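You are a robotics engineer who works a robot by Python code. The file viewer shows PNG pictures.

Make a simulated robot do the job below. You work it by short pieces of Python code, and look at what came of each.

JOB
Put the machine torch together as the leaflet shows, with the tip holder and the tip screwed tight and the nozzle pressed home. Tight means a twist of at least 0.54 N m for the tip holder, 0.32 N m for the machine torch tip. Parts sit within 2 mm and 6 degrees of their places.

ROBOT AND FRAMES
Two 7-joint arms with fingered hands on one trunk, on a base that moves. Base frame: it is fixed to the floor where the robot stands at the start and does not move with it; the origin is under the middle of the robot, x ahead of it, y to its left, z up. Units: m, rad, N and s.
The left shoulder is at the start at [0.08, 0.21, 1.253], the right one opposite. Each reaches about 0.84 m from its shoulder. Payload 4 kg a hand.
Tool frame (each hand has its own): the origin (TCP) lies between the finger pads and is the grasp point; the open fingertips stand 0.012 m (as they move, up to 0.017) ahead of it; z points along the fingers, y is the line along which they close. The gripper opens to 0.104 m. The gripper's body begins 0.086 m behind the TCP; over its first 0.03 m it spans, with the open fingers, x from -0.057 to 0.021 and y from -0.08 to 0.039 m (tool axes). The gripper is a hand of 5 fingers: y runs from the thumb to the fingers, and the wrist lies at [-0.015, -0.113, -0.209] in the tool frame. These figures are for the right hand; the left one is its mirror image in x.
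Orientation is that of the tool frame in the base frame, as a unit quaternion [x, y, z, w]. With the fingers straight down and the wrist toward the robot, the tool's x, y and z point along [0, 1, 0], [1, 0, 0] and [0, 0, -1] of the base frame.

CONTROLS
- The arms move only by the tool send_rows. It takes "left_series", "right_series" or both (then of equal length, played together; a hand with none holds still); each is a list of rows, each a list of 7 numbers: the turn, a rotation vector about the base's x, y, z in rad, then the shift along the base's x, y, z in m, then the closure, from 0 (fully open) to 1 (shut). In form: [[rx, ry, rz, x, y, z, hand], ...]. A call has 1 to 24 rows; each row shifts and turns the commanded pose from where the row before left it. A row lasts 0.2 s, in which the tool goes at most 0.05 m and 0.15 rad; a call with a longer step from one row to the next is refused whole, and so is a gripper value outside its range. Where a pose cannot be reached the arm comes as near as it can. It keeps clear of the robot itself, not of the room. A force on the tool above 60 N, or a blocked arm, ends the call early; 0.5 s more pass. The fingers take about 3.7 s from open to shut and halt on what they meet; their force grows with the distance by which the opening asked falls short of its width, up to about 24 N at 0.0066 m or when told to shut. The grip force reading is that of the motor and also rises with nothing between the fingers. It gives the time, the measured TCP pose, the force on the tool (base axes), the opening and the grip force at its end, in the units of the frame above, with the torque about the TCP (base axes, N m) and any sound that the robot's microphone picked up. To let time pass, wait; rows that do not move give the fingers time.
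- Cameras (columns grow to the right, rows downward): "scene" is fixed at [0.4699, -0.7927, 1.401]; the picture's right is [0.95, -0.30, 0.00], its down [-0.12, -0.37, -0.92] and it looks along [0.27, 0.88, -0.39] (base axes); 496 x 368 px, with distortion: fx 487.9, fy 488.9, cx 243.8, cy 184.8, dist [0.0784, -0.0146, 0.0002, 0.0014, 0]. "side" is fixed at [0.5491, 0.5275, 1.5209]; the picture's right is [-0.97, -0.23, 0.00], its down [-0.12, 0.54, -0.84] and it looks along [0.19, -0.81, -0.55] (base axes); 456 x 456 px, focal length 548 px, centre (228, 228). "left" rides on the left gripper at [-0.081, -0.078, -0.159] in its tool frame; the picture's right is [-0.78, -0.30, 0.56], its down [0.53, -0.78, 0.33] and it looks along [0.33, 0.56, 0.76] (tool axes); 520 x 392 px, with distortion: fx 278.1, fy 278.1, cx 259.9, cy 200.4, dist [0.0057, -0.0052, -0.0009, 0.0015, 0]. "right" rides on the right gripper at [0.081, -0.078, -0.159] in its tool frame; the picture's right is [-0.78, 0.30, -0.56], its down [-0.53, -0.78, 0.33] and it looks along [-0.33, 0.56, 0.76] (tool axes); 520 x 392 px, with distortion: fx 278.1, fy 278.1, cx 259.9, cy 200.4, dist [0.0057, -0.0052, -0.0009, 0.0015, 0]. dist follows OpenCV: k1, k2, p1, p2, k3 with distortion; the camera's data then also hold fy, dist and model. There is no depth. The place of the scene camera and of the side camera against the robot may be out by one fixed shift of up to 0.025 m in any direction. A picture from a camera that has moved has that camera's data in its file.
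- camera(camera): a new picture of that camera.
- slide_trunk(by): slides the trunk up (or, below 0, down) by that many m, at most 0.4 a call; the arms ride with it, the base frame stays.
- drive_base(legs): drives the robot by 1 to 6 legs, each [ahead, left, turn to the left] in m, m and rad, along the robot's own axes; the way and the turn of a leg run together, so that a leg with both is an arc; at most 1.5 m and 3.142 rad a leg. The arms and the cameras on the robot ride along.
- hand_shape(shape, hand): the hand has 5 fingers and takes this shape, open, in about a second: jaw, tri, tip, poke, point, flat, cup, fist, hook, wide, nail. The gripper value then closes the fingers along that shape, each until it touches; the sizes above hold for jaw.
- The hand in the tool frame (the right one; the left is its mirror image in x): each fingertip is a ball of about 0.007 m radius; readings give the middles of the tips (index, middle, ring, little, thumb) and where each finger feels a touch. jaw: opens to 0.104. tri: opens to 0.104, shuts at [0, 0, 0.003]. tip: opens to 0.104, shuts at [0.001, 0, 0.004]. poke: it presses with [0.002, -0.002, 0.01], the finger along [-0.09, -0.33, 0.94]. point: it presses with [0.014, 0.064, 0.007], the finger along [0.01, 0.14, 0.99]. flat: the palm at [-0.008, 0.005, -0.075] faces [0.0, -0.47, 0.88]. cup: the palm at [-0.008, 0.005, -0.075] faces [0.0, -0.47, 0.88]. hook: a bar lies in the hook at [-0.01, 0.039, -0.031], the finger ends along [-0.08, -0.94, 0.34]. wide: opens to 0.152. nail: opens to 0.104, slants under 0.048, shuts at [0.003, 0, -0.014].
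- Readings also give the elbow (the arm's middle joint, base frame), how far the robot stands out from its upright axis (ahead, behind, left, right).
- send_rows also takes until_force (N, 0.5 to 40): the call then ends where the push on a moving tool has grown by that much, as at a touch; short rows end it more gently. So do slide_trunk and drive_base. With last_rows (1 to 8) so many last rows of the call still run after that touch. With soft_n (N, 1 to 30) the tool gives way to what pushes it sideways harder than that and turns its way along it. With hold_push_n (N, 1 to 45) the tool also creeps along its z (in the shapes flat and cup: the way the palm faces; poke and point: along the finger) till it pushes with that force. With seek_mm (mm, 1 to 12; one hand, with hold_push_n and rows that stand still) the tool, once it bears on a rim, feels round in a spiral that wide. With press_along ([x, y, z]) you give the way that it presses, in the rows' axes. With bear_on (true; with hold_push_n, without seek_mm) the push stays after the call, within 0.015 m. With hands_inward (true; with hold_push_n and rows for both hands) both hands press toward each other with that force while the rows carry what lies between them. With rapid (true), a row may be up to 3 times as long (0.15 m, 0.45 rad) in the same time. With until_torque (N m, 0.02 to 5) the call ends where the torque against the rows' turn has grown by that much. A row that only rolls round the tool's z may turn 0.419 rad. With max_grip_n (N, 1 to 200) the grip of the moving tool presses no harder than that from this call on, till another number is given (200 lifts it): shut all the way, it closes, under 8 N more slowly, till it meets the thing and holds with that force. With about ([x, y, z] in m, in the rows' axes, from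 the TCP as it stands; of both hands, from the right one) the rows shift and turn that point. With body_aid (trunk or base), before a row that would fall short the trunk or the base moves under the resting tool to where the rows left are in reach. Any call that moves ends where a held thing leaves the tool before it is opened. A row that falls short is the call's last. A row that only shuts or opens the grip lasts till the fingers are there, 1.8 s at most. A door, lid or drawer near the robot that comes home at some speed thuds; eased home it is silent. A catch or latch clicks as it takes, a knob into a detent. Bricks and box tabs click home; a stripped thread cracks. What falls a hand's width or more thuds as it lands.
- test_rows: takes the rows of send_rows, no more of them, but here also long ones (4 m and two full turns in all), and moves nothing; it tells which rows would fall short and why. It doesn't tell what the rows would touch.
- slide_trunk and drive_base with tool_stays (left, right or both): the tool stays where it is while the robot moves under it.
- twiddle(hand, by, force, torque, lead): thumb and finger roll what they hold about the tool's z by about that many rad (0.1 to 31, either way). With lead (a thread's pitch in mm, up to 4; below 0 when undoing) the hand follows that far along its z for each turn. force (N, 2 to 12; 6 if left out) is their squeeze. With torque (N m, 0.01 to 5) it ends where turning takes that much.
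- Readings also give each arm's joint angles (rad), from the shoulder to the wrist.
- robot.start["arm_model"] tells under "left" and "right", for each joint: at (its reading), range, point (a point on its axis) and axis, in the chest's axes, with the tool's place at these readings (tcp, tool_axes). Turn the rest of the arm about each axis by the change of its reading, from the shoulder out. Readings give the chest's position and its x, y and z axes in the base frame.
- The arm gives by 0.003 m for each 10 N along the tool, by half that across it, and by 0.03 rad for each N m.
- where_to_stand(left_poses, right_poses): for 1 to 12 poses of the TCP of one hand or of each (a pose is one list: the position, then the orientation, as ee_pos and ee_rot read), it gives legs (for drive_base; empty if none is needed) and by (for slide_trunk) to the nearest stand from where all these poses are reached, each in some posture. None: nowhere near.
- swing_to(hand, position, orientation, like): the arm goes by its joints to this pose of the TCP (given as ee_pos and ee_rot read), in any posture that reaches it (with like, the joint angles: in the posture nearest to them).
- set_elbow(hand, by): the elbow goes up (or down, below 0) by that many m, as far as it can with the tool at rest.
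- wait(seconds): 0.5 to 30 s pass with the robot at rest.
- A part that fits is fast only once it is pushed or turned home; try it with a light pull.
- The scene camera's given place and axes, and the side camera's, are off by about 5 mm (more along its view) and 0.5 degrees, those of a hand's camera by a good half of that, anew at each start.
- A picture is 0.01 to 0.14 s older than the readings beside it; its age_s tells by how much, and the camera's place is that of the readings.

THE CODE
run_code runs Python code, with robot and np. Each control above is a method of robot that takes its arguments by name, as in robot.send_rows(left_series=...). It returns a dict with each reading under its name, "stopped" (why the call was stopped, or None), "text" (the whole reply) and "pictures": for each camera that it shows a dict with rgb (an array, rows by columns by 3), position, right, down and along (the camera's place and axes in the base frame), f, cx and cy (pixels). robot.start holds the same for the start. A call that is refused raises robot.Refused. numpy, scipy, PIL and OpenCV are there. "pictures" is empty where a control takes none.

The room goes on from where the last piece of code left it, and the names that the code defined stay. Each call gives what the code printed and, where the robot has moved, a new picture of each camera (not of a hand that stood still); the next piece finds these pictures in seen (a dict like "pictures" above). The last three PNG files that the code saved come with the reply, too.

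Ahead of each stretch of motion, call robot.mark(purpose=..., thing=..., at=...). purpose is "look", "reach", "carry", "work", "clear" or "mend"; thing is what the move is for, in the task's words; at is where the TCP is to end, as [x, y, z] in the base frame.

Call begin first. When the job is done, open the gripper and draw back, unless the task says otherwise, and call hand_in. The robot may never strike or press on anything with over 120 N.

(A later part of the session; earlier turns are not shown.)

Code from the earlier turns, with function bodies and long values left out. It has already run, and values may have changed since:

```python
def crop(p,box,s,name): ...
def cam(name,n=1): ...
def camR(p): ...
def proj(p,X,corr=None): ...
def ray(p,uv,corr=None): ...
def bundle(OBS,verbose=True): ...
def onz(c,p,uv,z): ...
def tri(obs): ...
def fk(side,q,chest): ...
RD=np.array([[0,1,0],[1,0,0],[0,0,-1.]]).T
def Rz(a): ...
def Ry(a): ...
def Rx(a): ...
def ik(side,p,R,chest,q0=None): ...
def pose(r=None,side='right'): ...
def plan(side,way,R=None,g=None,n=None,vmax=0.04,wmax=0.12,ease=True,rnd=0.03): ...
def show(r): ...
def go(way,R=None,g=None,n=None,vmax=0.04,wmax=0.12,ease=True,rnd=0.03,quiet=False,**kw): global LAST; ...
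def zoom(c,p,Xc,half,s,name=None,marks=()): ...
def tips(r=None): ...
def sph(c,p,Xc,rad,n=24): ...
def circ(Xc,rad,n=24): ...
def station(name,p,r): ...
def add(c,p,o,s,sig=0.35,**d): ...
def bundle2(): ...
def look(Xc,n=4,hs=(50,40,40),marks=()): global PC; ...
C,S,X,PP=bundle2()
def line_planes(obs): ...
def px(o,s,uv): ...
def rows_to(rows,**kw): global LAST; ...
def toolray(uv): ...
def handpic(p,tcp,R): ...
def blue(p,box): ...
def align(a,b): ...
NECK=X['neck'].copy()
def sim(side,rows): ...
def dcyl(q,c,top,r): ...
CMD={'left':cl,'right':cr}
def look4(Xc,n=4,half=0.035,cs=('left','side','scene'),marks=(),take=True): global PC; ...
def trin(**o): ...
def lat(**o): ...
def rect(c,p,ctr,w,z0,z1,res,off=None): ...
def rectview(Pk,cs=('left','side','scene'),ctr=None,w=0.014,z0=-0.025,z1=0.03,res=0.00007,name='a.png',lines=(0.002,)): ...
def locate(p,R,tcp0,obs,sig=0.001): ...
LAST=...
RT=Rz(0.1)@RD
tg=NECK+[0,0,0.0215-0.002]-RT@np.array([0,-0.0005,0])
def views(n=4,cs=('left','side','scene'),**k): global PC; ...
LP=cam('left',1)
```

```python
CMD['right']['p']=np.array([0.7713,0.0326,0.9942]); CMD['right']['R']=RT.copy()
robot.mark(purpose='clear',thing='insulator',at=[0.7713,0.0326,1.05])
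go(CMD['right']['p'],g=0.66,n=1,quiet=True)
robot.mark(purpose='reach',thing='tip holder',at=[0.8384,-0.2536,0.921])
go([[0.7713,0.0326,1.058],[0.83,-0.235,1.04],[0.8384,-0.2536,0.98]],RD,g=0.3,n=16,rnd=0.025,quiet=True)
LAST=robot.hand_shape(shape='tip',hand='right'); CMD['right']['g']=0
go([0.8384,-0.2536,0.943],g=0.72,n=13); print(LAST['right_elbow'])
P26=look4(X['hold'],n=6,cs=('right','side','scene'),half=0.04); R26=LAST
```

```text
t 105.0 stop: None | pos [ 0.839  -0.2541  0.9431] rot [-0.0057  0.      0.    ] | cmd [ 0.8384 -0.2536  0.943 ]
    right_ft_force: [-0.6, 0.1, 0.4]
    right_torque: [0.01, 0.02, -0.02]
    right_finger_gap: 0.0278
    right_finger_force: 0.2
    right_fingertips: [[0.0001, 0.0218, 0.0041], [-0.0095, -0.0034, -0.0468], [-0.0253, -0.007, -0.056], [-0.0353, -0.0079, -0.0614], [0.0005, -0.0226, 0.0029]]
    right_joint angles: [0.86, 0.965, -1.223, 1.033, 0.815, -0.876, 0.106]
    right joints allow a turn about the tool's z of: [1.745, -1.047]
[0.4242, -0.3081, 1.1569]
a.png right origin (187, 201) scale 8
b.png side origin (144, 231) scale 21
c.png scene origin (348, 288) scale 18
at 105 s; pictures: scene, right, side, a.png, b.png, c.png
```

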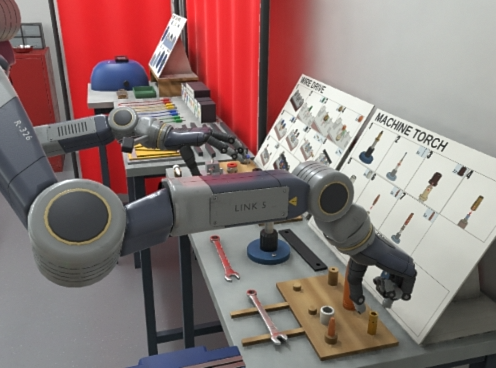

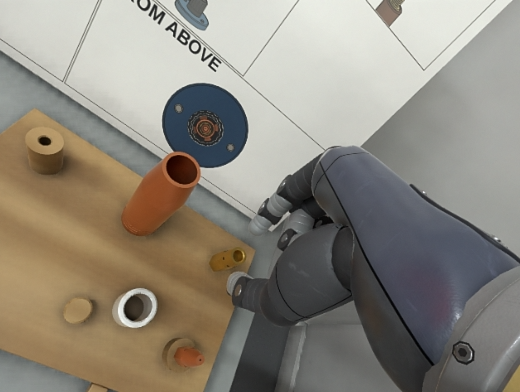

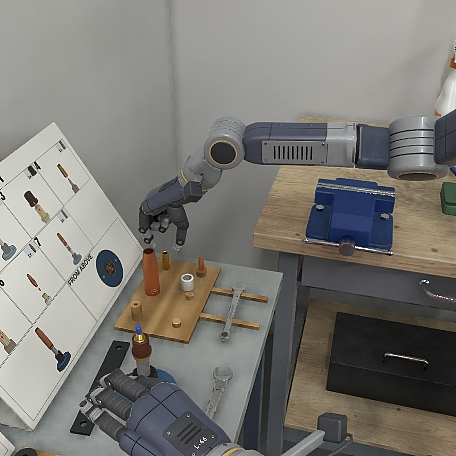

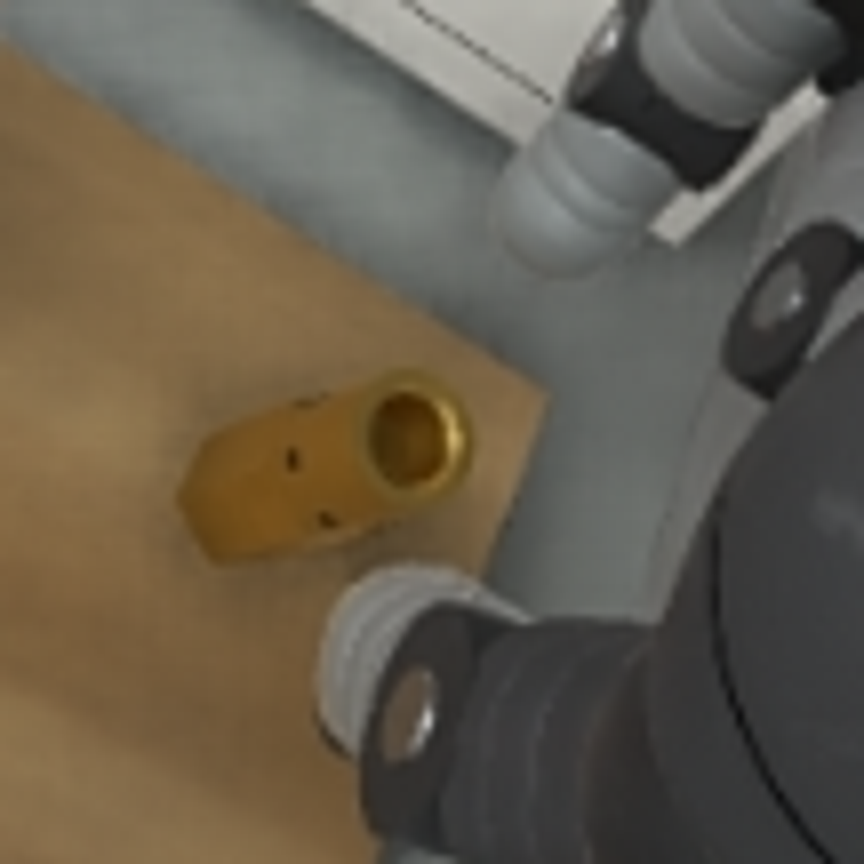

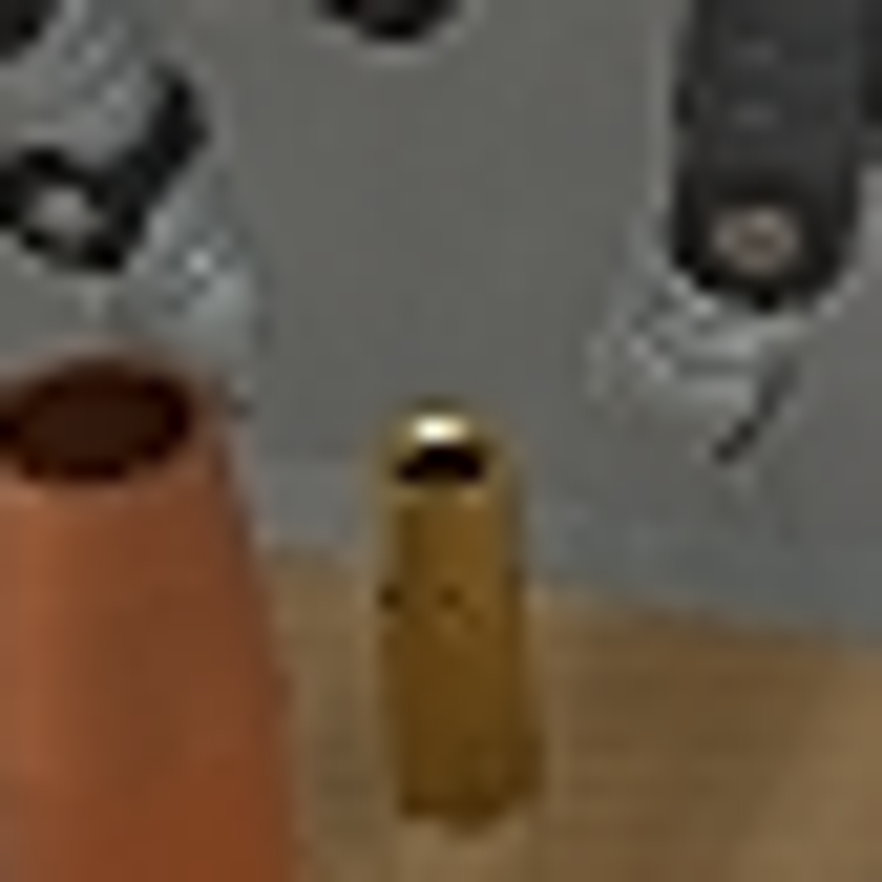

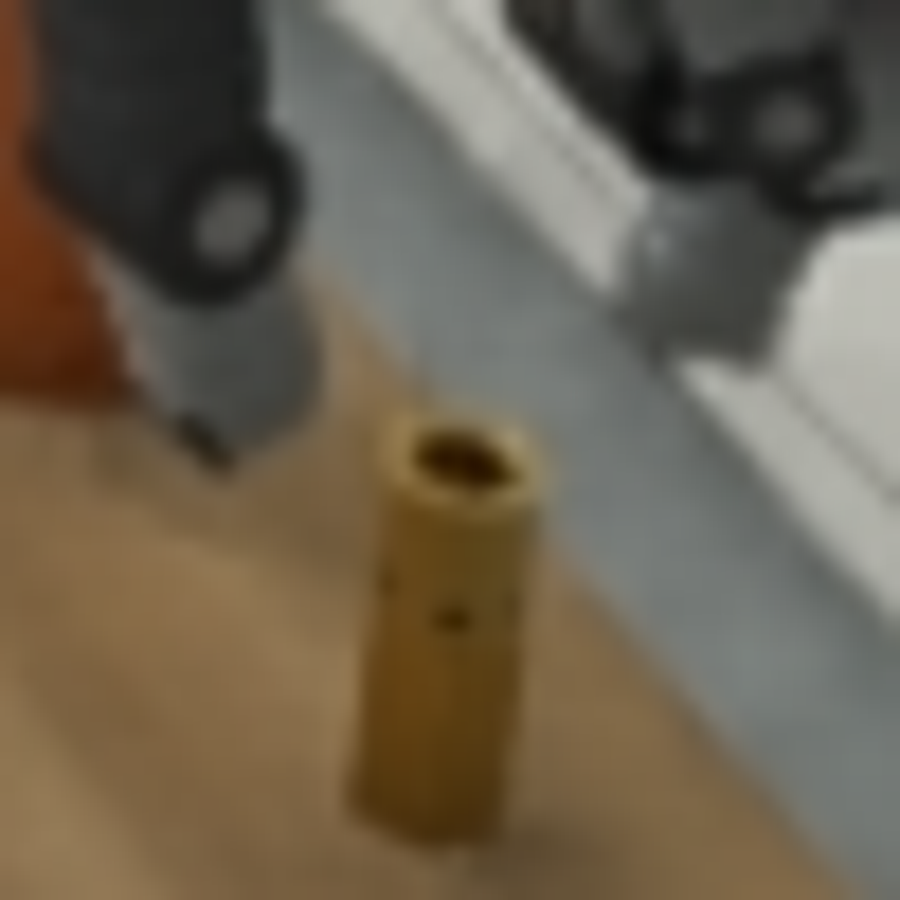

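```python
crop(P26['right'],(20,120,230,385),5,'a.png')
crop(P26['right'],(155,330,215,380),16,'b.png')
R=pose()[1]
tcp=locate(P26['right'],R,(pose()[0]+CMD['right']['p'])/2,[('hold',px((187,201),8,(411,440)))])
H=handpic(P26['right'],tcp,R)
for uv in((203,440),(176,498),(217,566)):
    v=onz('right',H,px((187,201),8,uv),0.8875)-X['hold']; print(v,np.hypot(*v[:2]),np.degrees(np.arctan2(v[1],v[0])))
```

```text
located [ 0.8385 -0.2544  0.9432] vs [ 0.8387 -0.2539  0.943 ] res [0.04 0.03]
[ 0.0048  0.0053 -0.038 ] 0.007166791159675602 48.00226449297415
[-0.002   0.0055 -0.038 ] 0.005850339203683015 110.21590568561625
[-0.0062 -0.0016 -0.038 ] 0.006401171198672803 -165.93708846210697
at 105 s; pictures: a.png, b.png
```

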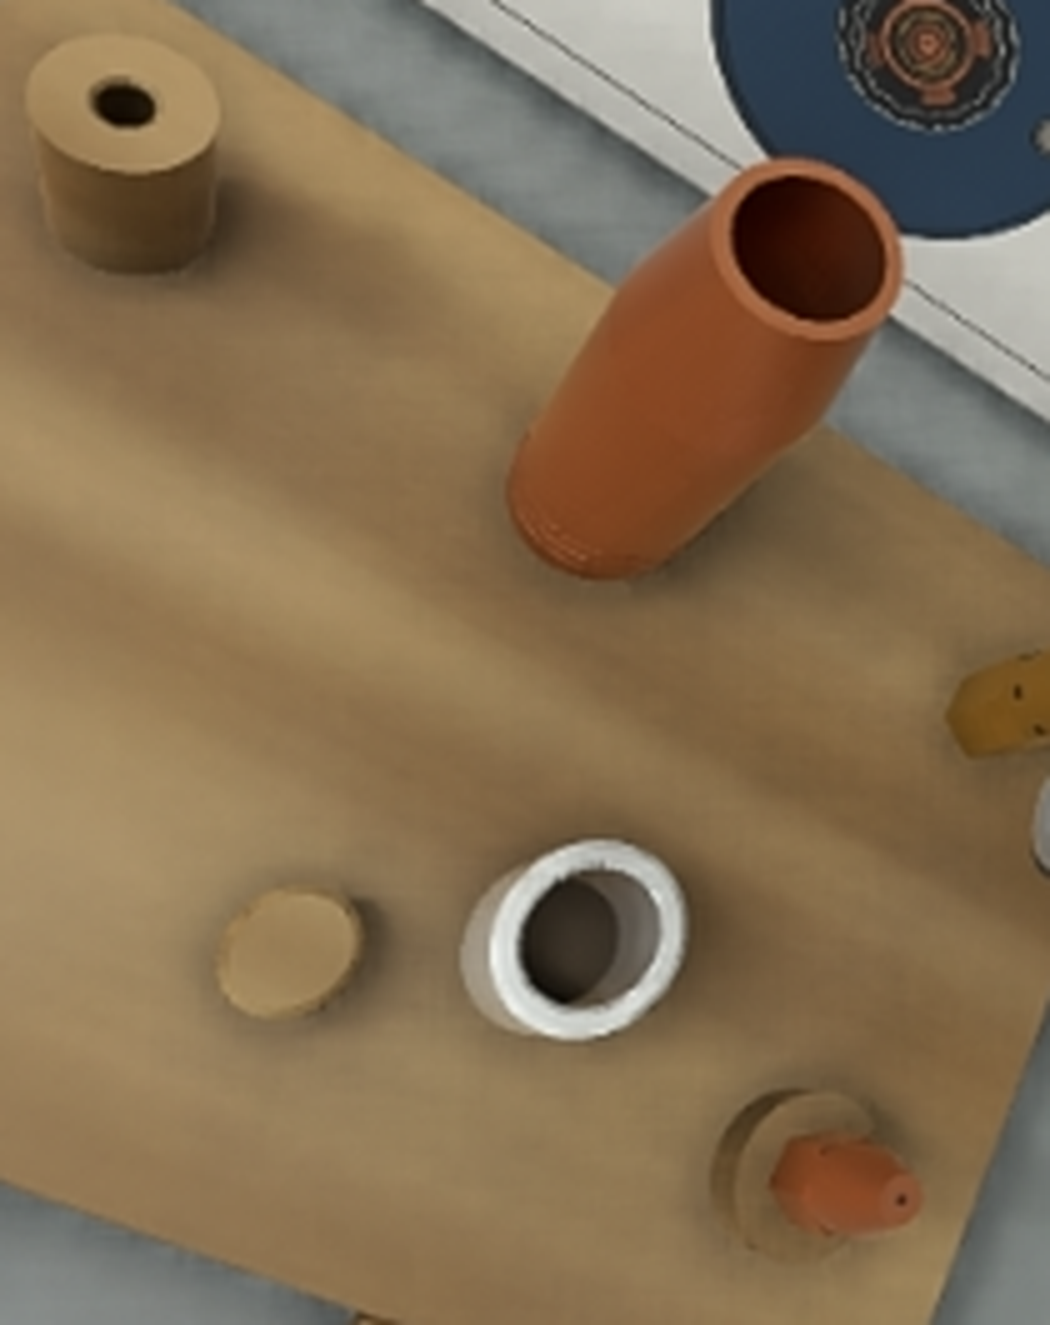

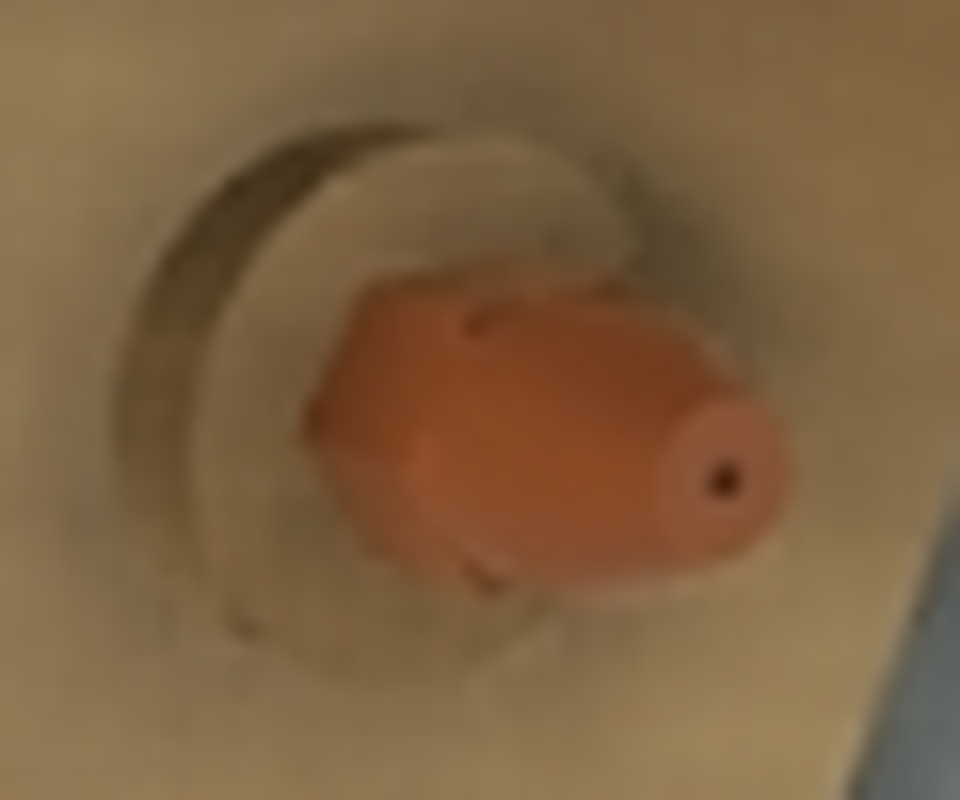

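```python
station('26',P26['right'],R26)
add('right','26',(20,120),5,lsth=(124,103),noz=(809,249),white=(589,938),p2=(289,953))
add('right','26',(155,330),16,tip=(723,480))
add('right','26',(187,201),8,hold=(411,440),cBR=(551,393))
add('side',P26['side'],(144,231),21,hold=(442,455))
add('scene',P26['scene'],(348,288),18,hold=(463,459))
Cold,Xold=C,X
import io,contextlib
with contextlib.redirect_stdout(io.StringIO()) as f_: C2,S2,X2,PP2=bundle2()
print('\n'.join(l for l in f_.getvalue().split('\n') if l.split(' ')[0] in('hold','tip','white','noz','neck','out','right','stn','cBR')))
```

```text
right [ 0.0028 -0.0031 -0.0014  0.0023  0.0001  0.0016]
stn 0 [ 0.     -0.0007  0.0003 -0.0004  0.     -0.0003] [ 0.4539 -0.3388  1.2312]
stn 1 [-0.0003  0.0009 -0.0006  0.0006  0.0002  0.0004] [ 0.6546 -0.2383  1.3094]
stn 2 [ 0.0003  0.0001  0.0003 -0.0002  0.0001  0.    ] [ 0.8364 -0.1087  1.037 ]
stn 26 [ 0.0004 -0.0004  0.0001  0.0001 -0.     -0.0002] [ 0.8391 -0.254   0.9429]
stn 3 [-0.0004 -0.0003 -0.0001 -0.     -0.0001  0.    ] [ 0.8385 -0.1137  0.9923]
stn 4 [-0.0002  0.0005 -0.0001 -0.0002 -0.0002 -0.0002] [0.7701 0.0332 1.122 ]
cBR [ 0.8671 -0.2831  0.8893] [0.0007 0.0007 0.0009]
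hold [ 0.8383 -0.253   0.9252] [0.0006 0.0006 0.0008]
neck [0.7716 0.033  1.0074] [0.0006 0.0006 0.0008]
noz [ 0.8402 -0.1834  0.9779] [0.0006 0.0005 0.0007]
tip [ 0.769  -0.2513  0.9302] [0.0006 0.0006 0.0008]
white [ 0.7828 -0.2089  0.912 ] [0.0006 0.0006 0.0008]
out left neck [-0.4002 -0.6841]
at 105 s; pictures: none, as the robot has not moved
```

```python
for k in('hold','tip','white','noz'): X[k]=X2[k]
CMD['right']['p']=np.array([0.8391,-0.254,0.9429]); CMD['right']['R']=pose()[1]
robot.mark(purpose='reach',thing='tip holder',at=[0.8388,-0.2536,0.9205])
go([0.8388,-0.2536,0.9205],RD,g=0.79,n=4,quiet=True)
go(CMD['right']['p'],g=1.0,n=1,max_grip_n=8)
P27=look4(X['hold']-[0,0,0.015],n=4,cs=('right','side','scene'),half=0.035); R27=LAST
```

```text
t 107.8 stop: None | pos [ 0.8384 -0.2531  0.9199] rot [0.0057 0.     0.0014] | cmd [ 0.8388 -0.2536  0.9205]
    right_ft_force: [0.7, 0.5, 0.4]
    right_mean force: [0.29, 0.11, 0.34]
    right_torque: [0.0, 0.0, 0.02]
    right_finger_gap: 0.0076
    right_finger_force: 8.2
    right_fingertips: [[0.0007, 0.0107, 0.003], [-0.0097, -0.0034, -0.0531], [-0.024, -0.0073, -0.0616], [-0.0353, -0.0086, -0.0656], [0.0, -0.0115, 0.0024]]
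    right_touch: [[0.0008, 0.0056, 0.0052], -, -, -, [0.0, -0.0058, 0.0039]]
    right_joint angles: [0.845, 0.932, -1.218, 0.979, 0.819, -0.822, 0.073]
    right joints allow a turn about the tool's z of: [1.745, -0.873]
a.png right origin (195, 207) scale 9
b.png side origin (147, 241) scale 25
c.png scene origin (350, 299) scale 20
at 108 s; pictures: scene, right, side, a.png, b.png, c.png
```

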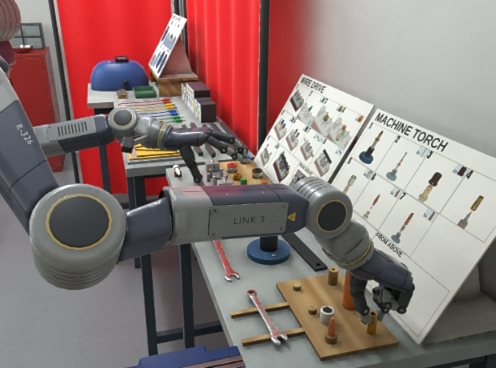

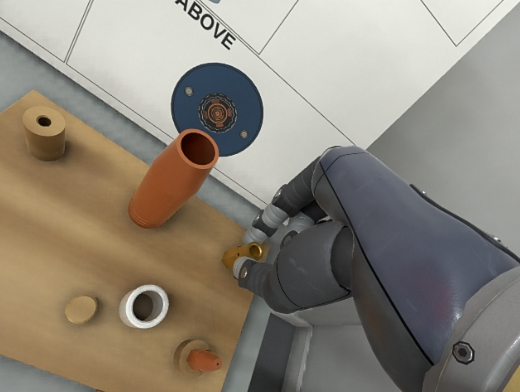

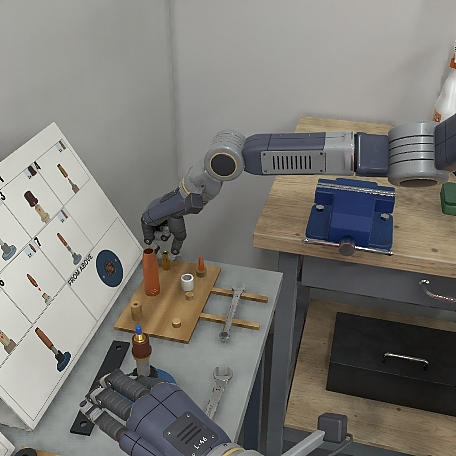

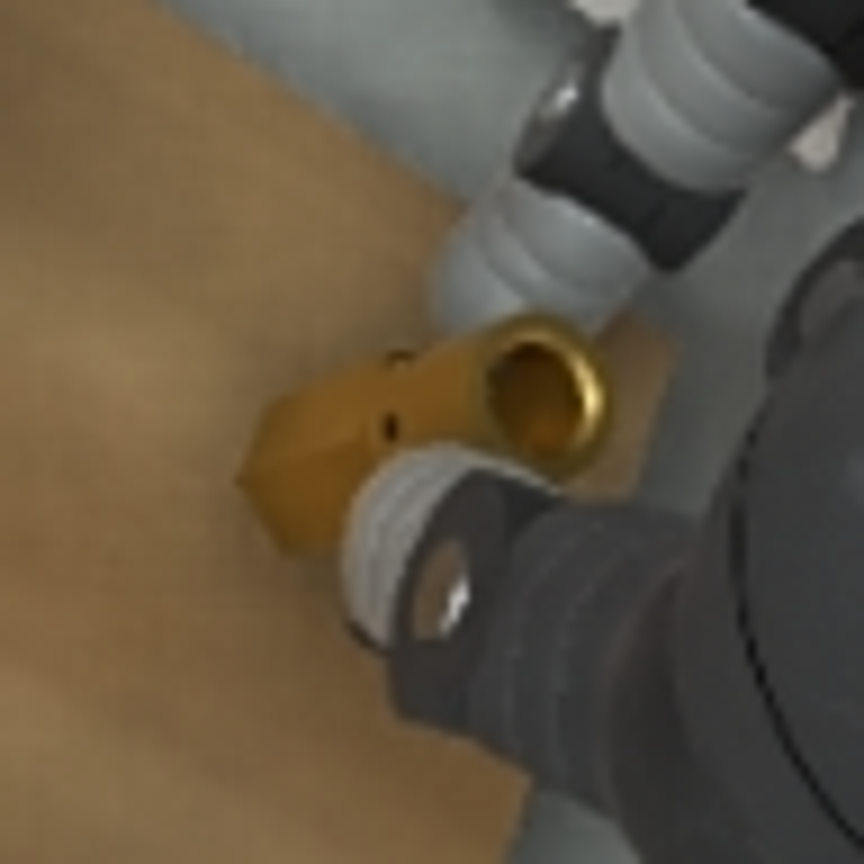

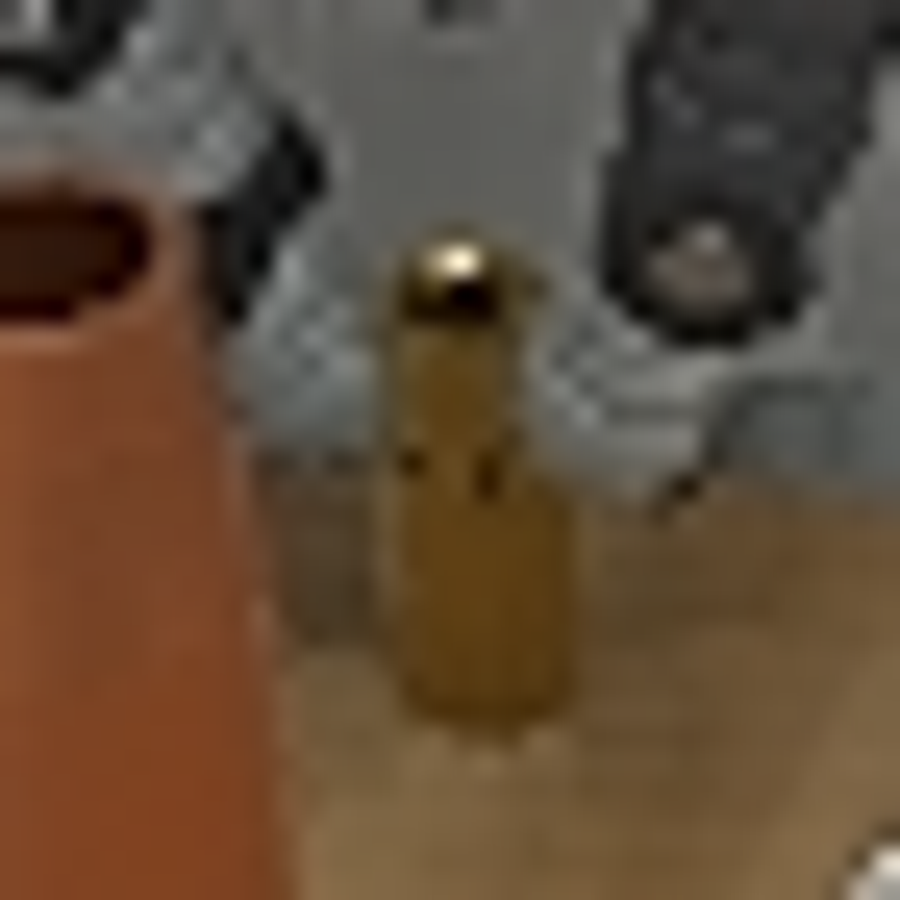

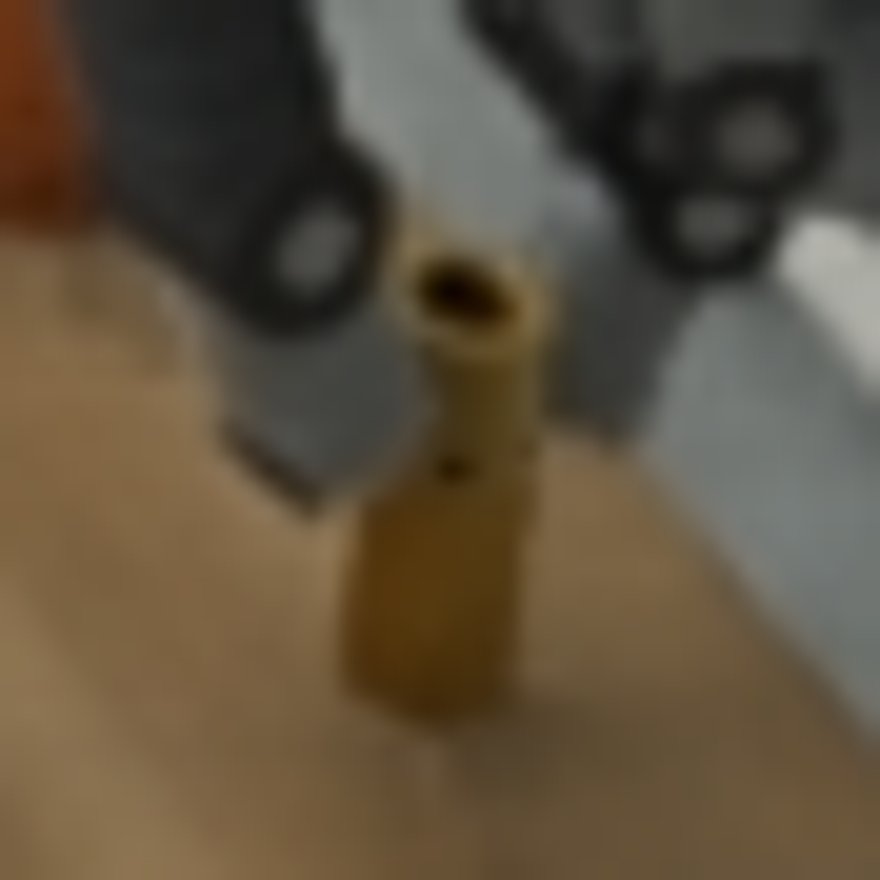

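```python
CMD['right']['R']=pose()[1]
RT=Rz(0.3)@RD
tg=NECK+[0,0,0.0325+0.016]-RT@np.array([0.0004,-0.0002,0])
robot.mark(purpose='carry',thing='tip holder',at=[float(v) for v in tg])
go([[0.836,-0.2536,1.035],[0.775,0.015,1.082],tg],RT,n=17,rnd=0.04)
P28=views(cs=('left','side','scene','right'),z0=-0.015,z1=0.06,res=0.0001,w=0.018,lines=(0.004,0.006))
```

```text
t 112.1 stop: None | pos [0.7719 0.0322 1.0545] rot [0.0014 0.0014 0.2966] | cmd [0.7721 0.0324 1.0558]
    right_ft_force: [0.6, 0.4, -0.8]
    right_torque: [-0.03, 0.03, -0.03]
    right_finger_gap: 0.0094
    right_finger_force: 8.2
    right_fingertips: [[0.0007, 0.0107, 0.003], [-0.0087, -0.0018, -0.0595], [-0.0247, -0.0037, -0.0654], [-0.037, -0.0066, -0.0709], [0.001, -0.0119, 0.0019]]
    right_touch: [[0.001, 0.0058, 0.0047], -, -, -, [0.0019, -0.0071, 0.004]]
    right_joint angles: [0.503, 1.079, -1.285, 1.548, 0.684, -1.279, 0.625]
    right joints allow a turn about the tool's z of: [2.443, -2.094]
left right = [-0.5323 -0.8466]
side right = [-0.9119 -0.4104]
scene right = [ 0.9392 -0.3434]
right right = [-0.4821 -0.8761]
panel width 361 mm/px 0.1
at 112 s; pictures: scene, right, side, a.png
```

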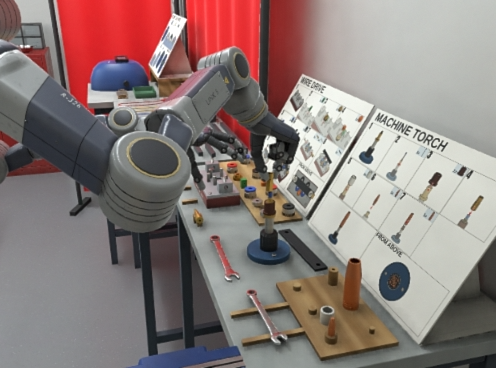

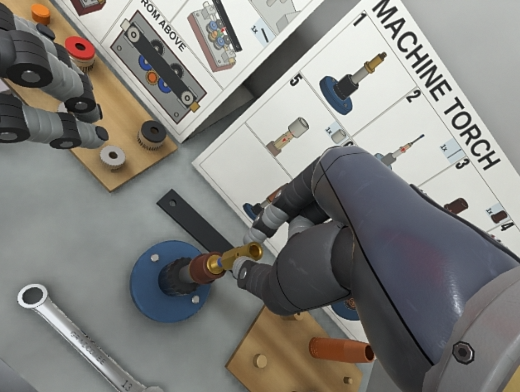

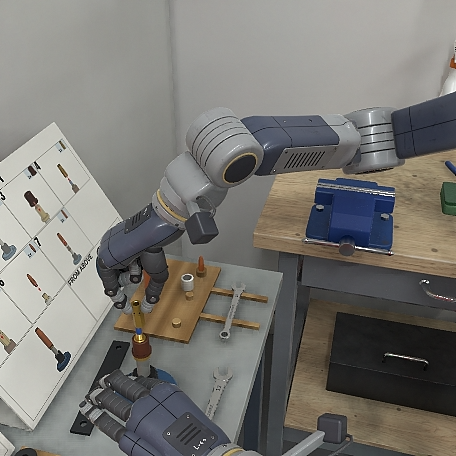

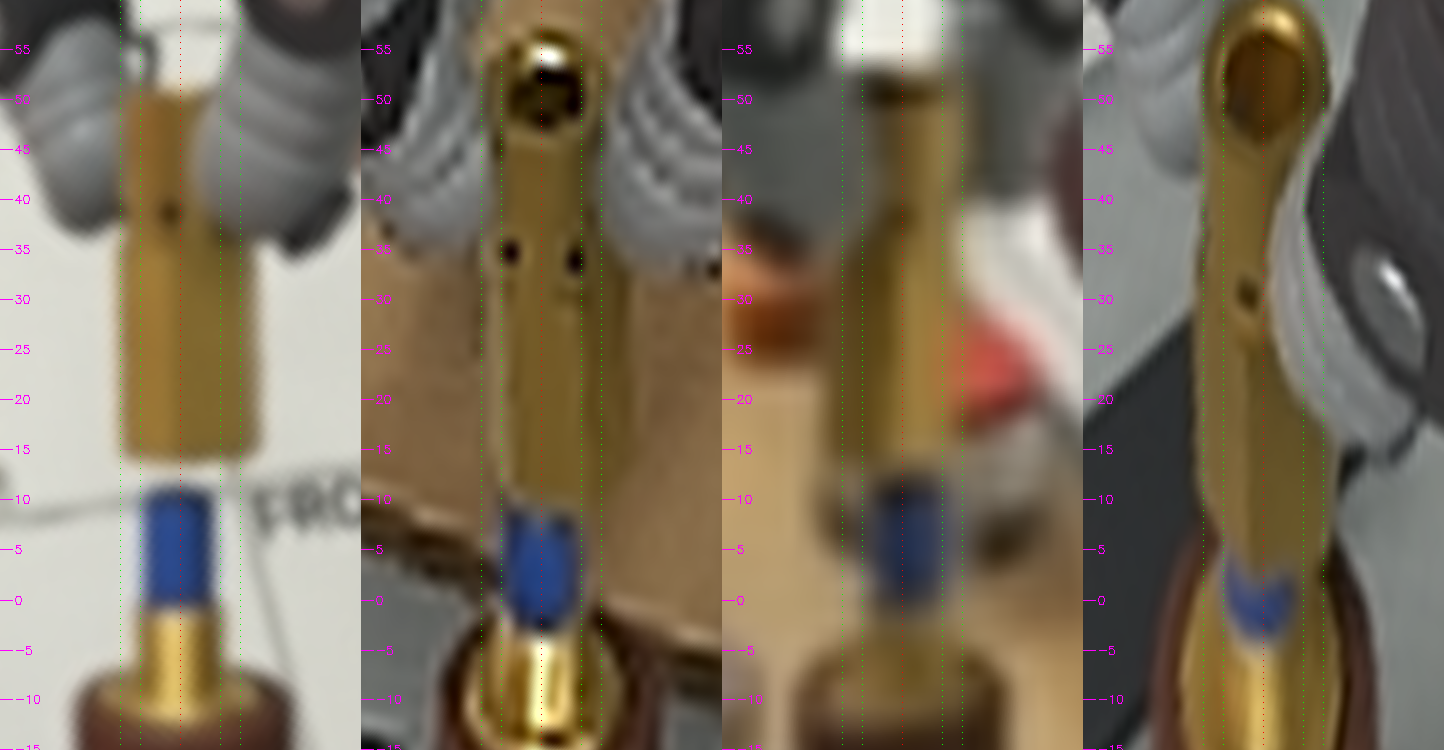

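```python
RTS={'left':np.array([-0.5323,-0.8466]),'side':np.array([-0.9119,-0.4104]),'scene':np.array([0.9392,-0.3434])}
def solve(left,side,scene):
    A=np.array([RTS['left']*2,RTS['side'],RTS['scene']]); return np.linalg.lstsq(A,np.array([left*2,side,scene]),rcond=None)[0]/1000
def straighten(bot,zb,top,zt,znew,n=3,gain=1.0):
    c=CMD['right']; b=NECK+np.r_[bot,zb]; up=np.r_[(top-bot)*gain,zt-zb]; up/=np.linalg.norm(up)
    bT=c['R'].T@(b-c['p']); R=align(up,np.array([0,0,1.]))@c['R'] if np.hypot(*up[:2])>1e-6 else c['R']
    print('bot',bot,'up',up); return go(NECK+[0,0,znew]-R@bT,R,n=n)
robot.mark(purpose='carry',thing='tip holder',at=[0.772,0.033,1.054])
straighten(solve(1.1,1.35,-0.8),0.0145,solve(0.25,0.3,0.1),0.0505,0.013,gain=0.9)
P29=views(n=6,cs=('left','side','scene','right'),z0=-0.015,z1=0.06,res=0.0001,w=0.018,lines=(0.004,0.006))
```

```text
bot [-0.0011 -0.0006] up [0.0263 0.0083 0.9996]
t 112.9 stop: None | pos [0.7713 0.0322 1.0529] rot [ 0.0043 -0.0241  0.2966] | cmd [0.7723 0.0328 1.0543]
    right_ft_force: [0.5, 0.6, -0.9]
    right_torque: [-0.03, -0.04, 0.01]
    right_finger_gap: 0.0094
    right_finger_force: 8.0
    right_fingertips: [[0.0007, 0.0107, 0.003], [-0.0087, -0.0018, -0.0595], [-0.0247, -0.0037, -0.0654], [-0.037, -0.0066, -0.0709], [0.001, -0.0119, 0.0019]]
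    right_touch: [[0.0011, 0.0055, 0.0052], -, -, -, [0.0014, -0.0062, 0.0039]]
    right_joint angles: [0.518, 1.058, -1.295, 1.571, 0.653, -1.257, 0.634]
    right joints allow a turn about the tool's z of: [2.443, -2.269]
left right = [-0.5323 -0.8466]
side right = [-0.9119 -0.4104]
scene right = [ 0.9392 -0.3434]
right right = [-0.461  -0.8874]
panel width 361 mm/px 0.1
at 113 s; pictures: scene, side, a.png
```

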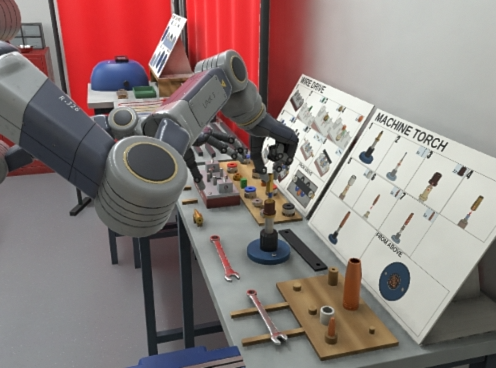

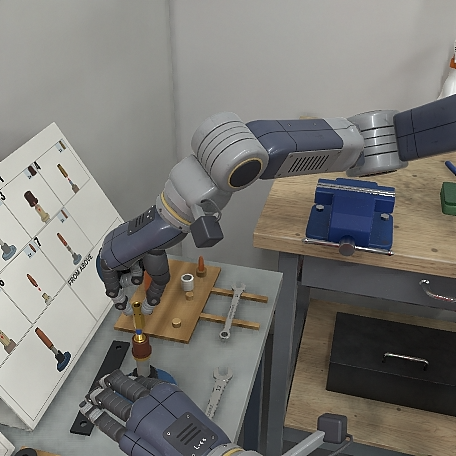

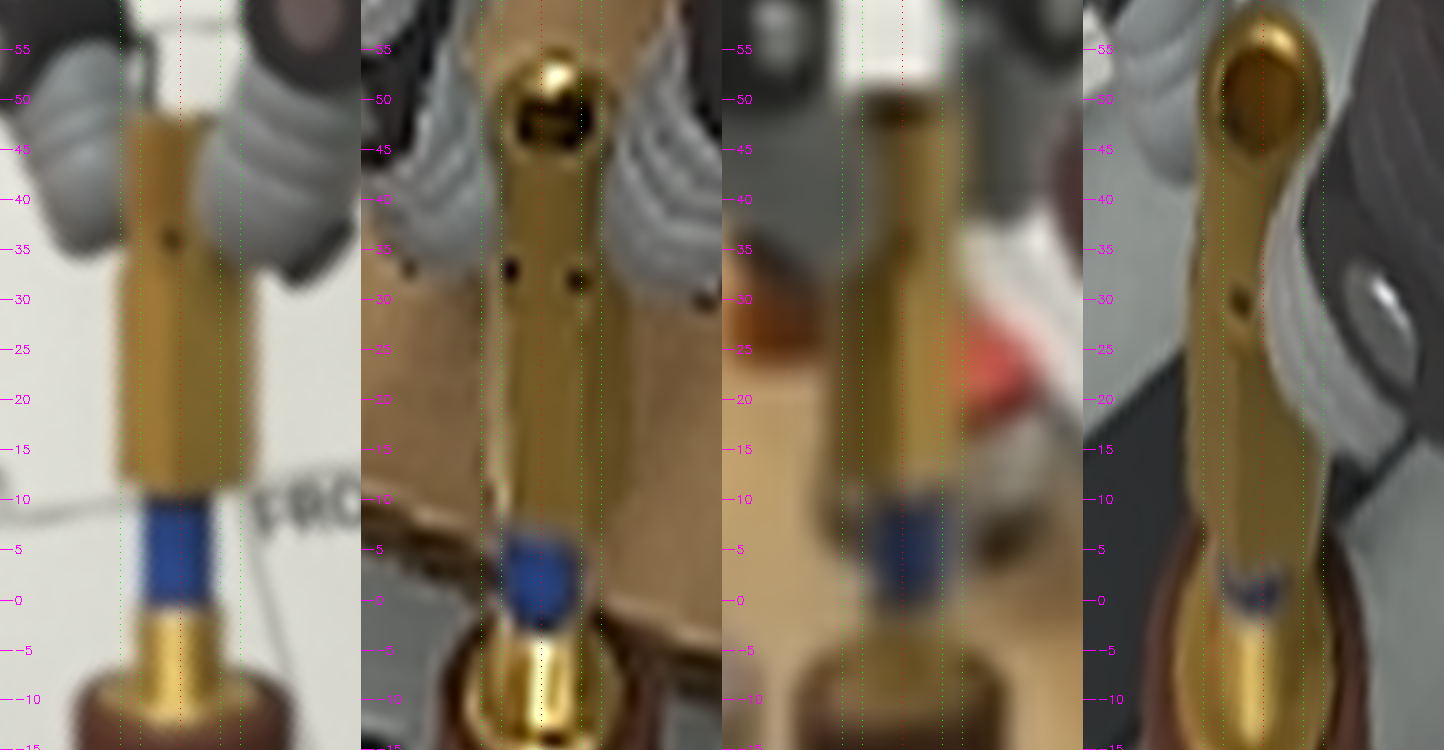

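```python
d=solve(0.65,1.05,-0.6); print(d)
robot.mark(purpose='work',thing='tip holder',at=[0.772,0.033,1.04])
r=rows_to([[0,0,0,-d[0],-d[1],0,1.0]]+[[0,0,0,0,0,-0.001,1.0]]*3+[[0,0,0,0,0,-0.002,1.0]]*4+[[0,0,0,0,0,-0.001,1.0]]*8,until_force=2.5)
P30=views(n=4,cs=('left','side','scene','right'),z0=-0.02,z1=0.05,res=0.0001,w=0.018,lines=(0.004,0.006))
```

```text
[-0.0008 -0.0003]
t 116.3 stop: stopped in row 14 (right hand): the force on the tool changed by as much as was asked; the commanded pose now lies on the row's line, as far along as the tool got | pos [0.7736 0.0327 1.0391] rot [ 0.0043 -0.0241  0.2966] | cmd [0.7736 0.0327 1.0391]
    right_ft_force: [-0.5, -0.9, 1.3]
    right_torque: [-0.01, 0.02, 0.01]
    right_finger_gap: 0.0092
    right_finger_force: 7.7
    right_fingertips: [[0.0007, 0.0107, 0.003], [-0.0087, -0.0018, -0.0595], [-0.0247, -0.0037, -0.0654], [-0.037, -0.0066, -0.0709], [0.001, -0.0119, 0.0019]]
    right_touch: [[0.0012, 0.0046, 0.0047], -, -, -, [-0.0002, -0.0074, 0.0039]]
    right_joint angles: [0.518, 1.031, -1.309, 1.55, 0.627, -1.227, 0.628]
    right joints allow a turn about the tool's z of: [2.443, -2.269]
    stopped in row 14 (right hand): the force on the tool changed by as much as was asked; the commanded pose now lies on the row's line, as far along as the tool got
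left right = [-0.5323 -0.8466]
side right = [-0.9119 -0.4104]
scene right = [ 0.9392 -0.3434]
right right = [-0.4706 -0.8824]
panel width 361 mm/px 0.1
at 116 s; pictures: scene, right, side, a.png
```

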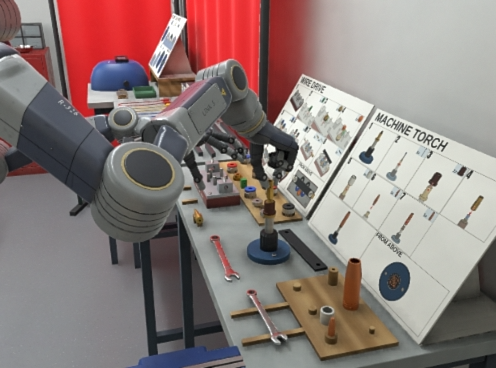

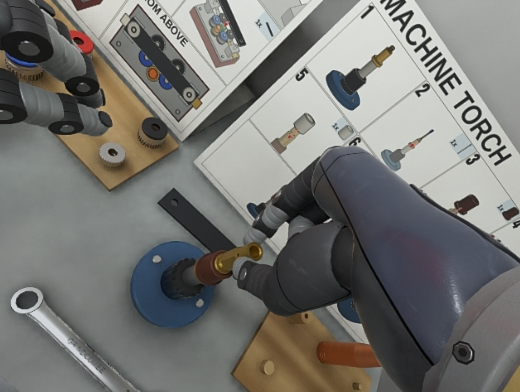

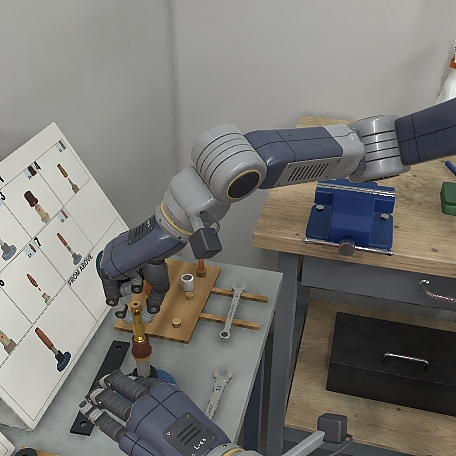

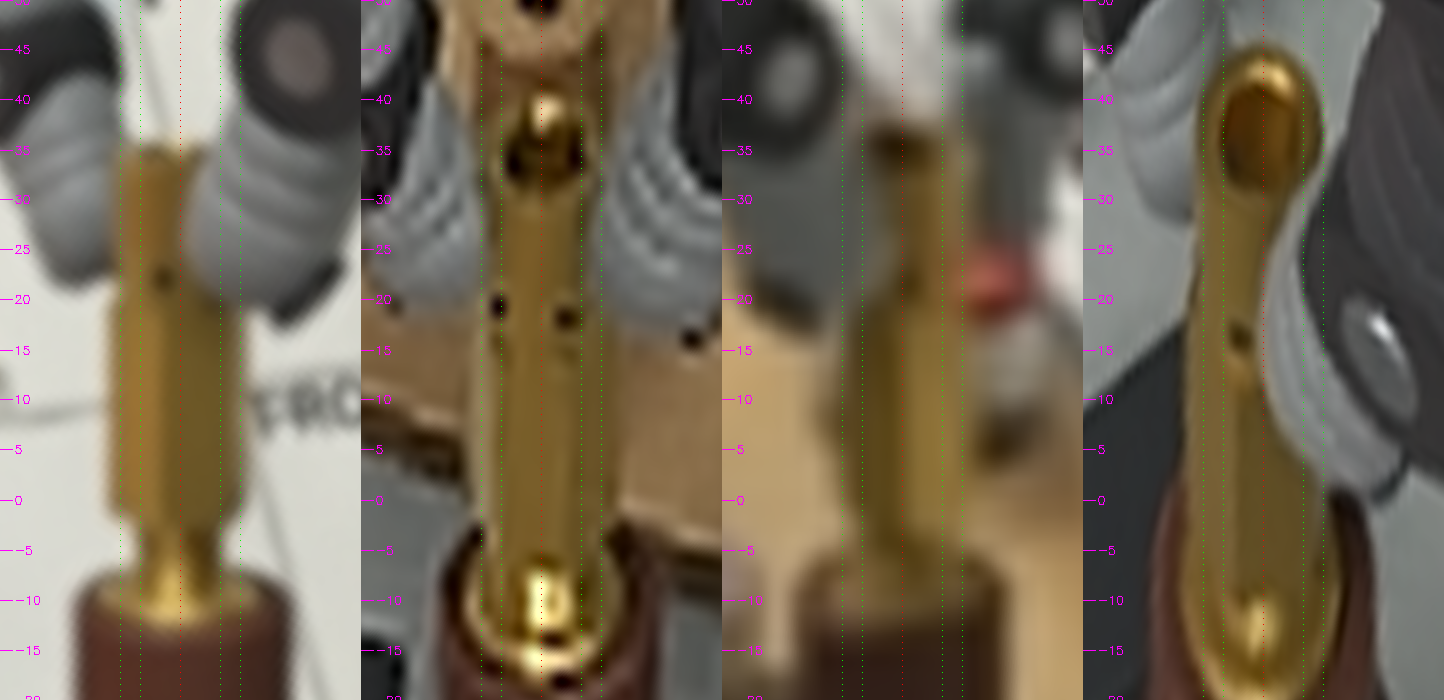

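```python
robot.mark(purpose='work',thing='tip holder',at=[0.772,0.033,1.038])
LAST=robot.twiddle(hand='right',by=6.28,force=6,lead=1.25,torque=0.15); CMD['right']['p']=pose()[0]; show(LAST)
P31=views(n=4,cs=('left','side','scene','right'),z0=-0.02,z1=0.05,res=0.0001,w=0.018,lines=(0.004,0.006))
```

```text
t 134.8 stop: None | pos [0.7716 0.0339 1.0382] rot [ 0.0043 -0.0241  0.2966] | cmd [0.7716 0.0339 1.0382]
    right_ft_force: [-0.4, 0.6, -0.9]
    right_torque: [0.01, 0.01, -0.04]
    right_finger_gap: 0.0142
    right_finger_force: 0.0
    right_fingertips: [[0.0051, 0.0124, 0.0038], [-0.0077, -0.0036, -0.0512], [-0.0248, -0.0056, -0.0593], [-0.0371, -0.0071, -0.066], [-0.0054, -0.0146, 0.0014]]
    right_joint angles: [0.522, 1.026, -1.311, 1.552, 0.623, -1.225, 0.628]
    fingers rolled: 6.44
    strokes: 9
left right = [-0.5323 -0.8466]
side right = [-0.9119 -0.4104]
scene right = [ 0.9392 -0.3434]
right right = [-0.4715 -0.8819]
panel width 361 mm/px 0.1
at 135 s; pictures: scene, right, side, a.png
```

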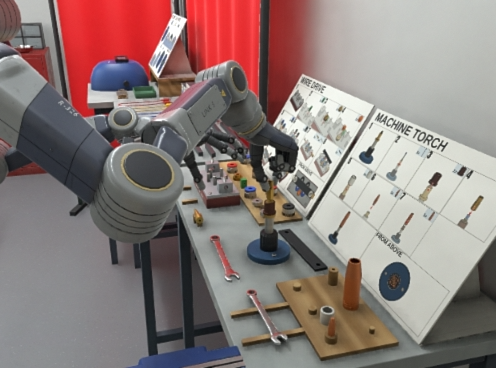

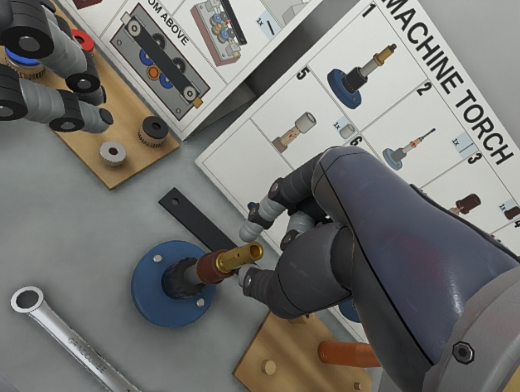

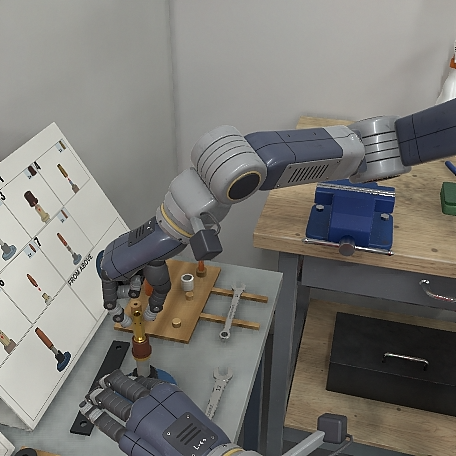

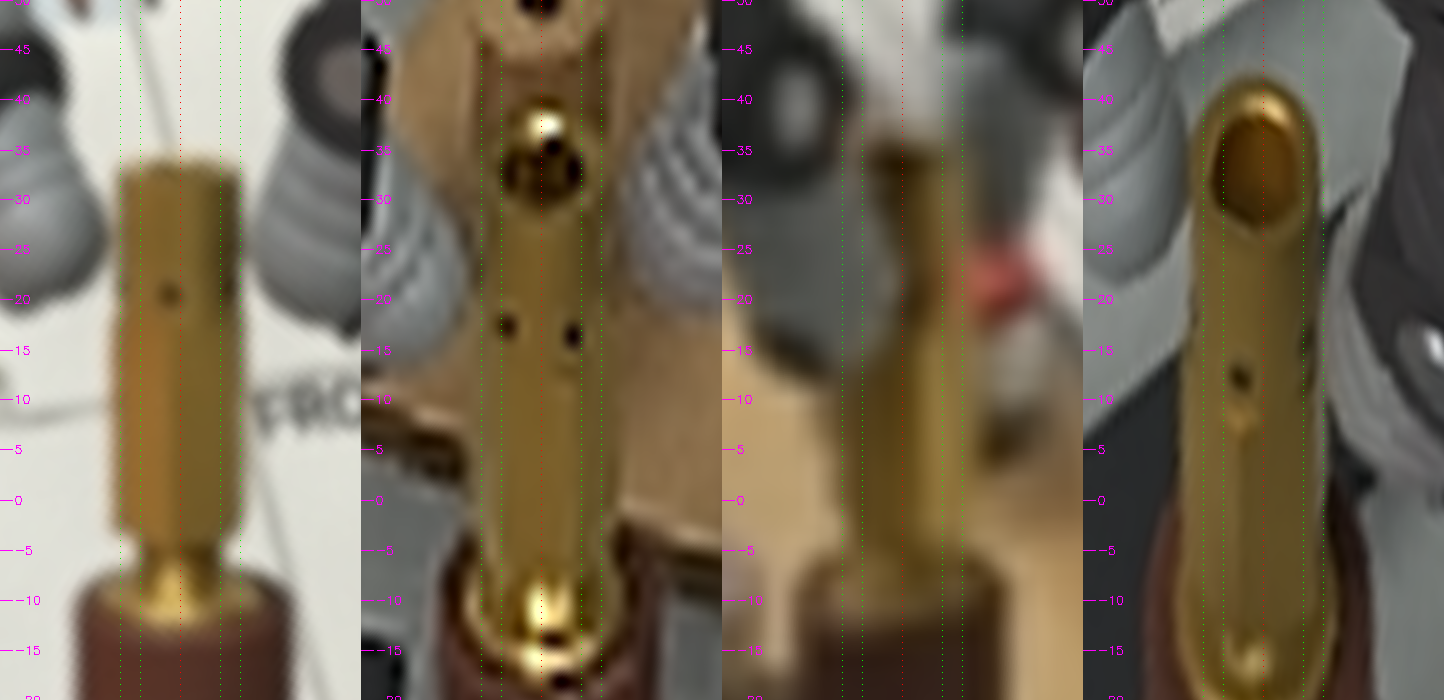

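```python
robot.mark(purpose='work',thing='tip holder',at=[0.772,0.033,1.032])
LAST=robot.twiddle(hand='right',by=28,force=6,lead=1.6,torque=0.15); CMD['right']['p']=pose()[0]; show(LAST)
P32=views(n=4,cs=('left','side','scene','right'),z0=-0.02,z1=0.05,res=0.0001,w=0.018,lines=(0.004,0.006))
```

```text
t 206.7 stop: the grip shut on nothing | pos [0.783  0.0327 1.0317] rot [ 0.0305 -0.017  -2.0533] | cmd [0.783  0.0327 1.0317]
    right_ft_force: [1.1, -0.7, -0.3]
    right_mean force: [1.94, -1.48, 0.38]
    right_torque: [0.0, 0.01, -0.02]
    right_finger_gap: 0.0
    right_finger_force: 9.5
    right_fingertips: [[0.0022, 0.0064, 0.0036], [-0.0085, -0.0045, -0.0489], [-0.0257, -0.0072, -0.0557], [-0.036, -0.0077, -0.0624], [0.0001, -0.0038, 0.004]]
    right_joint angles: [-0.365, 1.375, -1.004, 0.176, 0.604, -1.984, 2.515]
    fingers rolled: 23.806
    strokes: 29
    stopped: the grip shut on nothing
left right = [-0.5323 -0.8466]
side right = [-0.9119 -0.4104]
scene right = [ 0.9392 -0.3434]
right right = [-0.5072 -0.8618]
panel width 361 mm/px 0.1
at 207 s; pictures: scene, right, side, a.png
```

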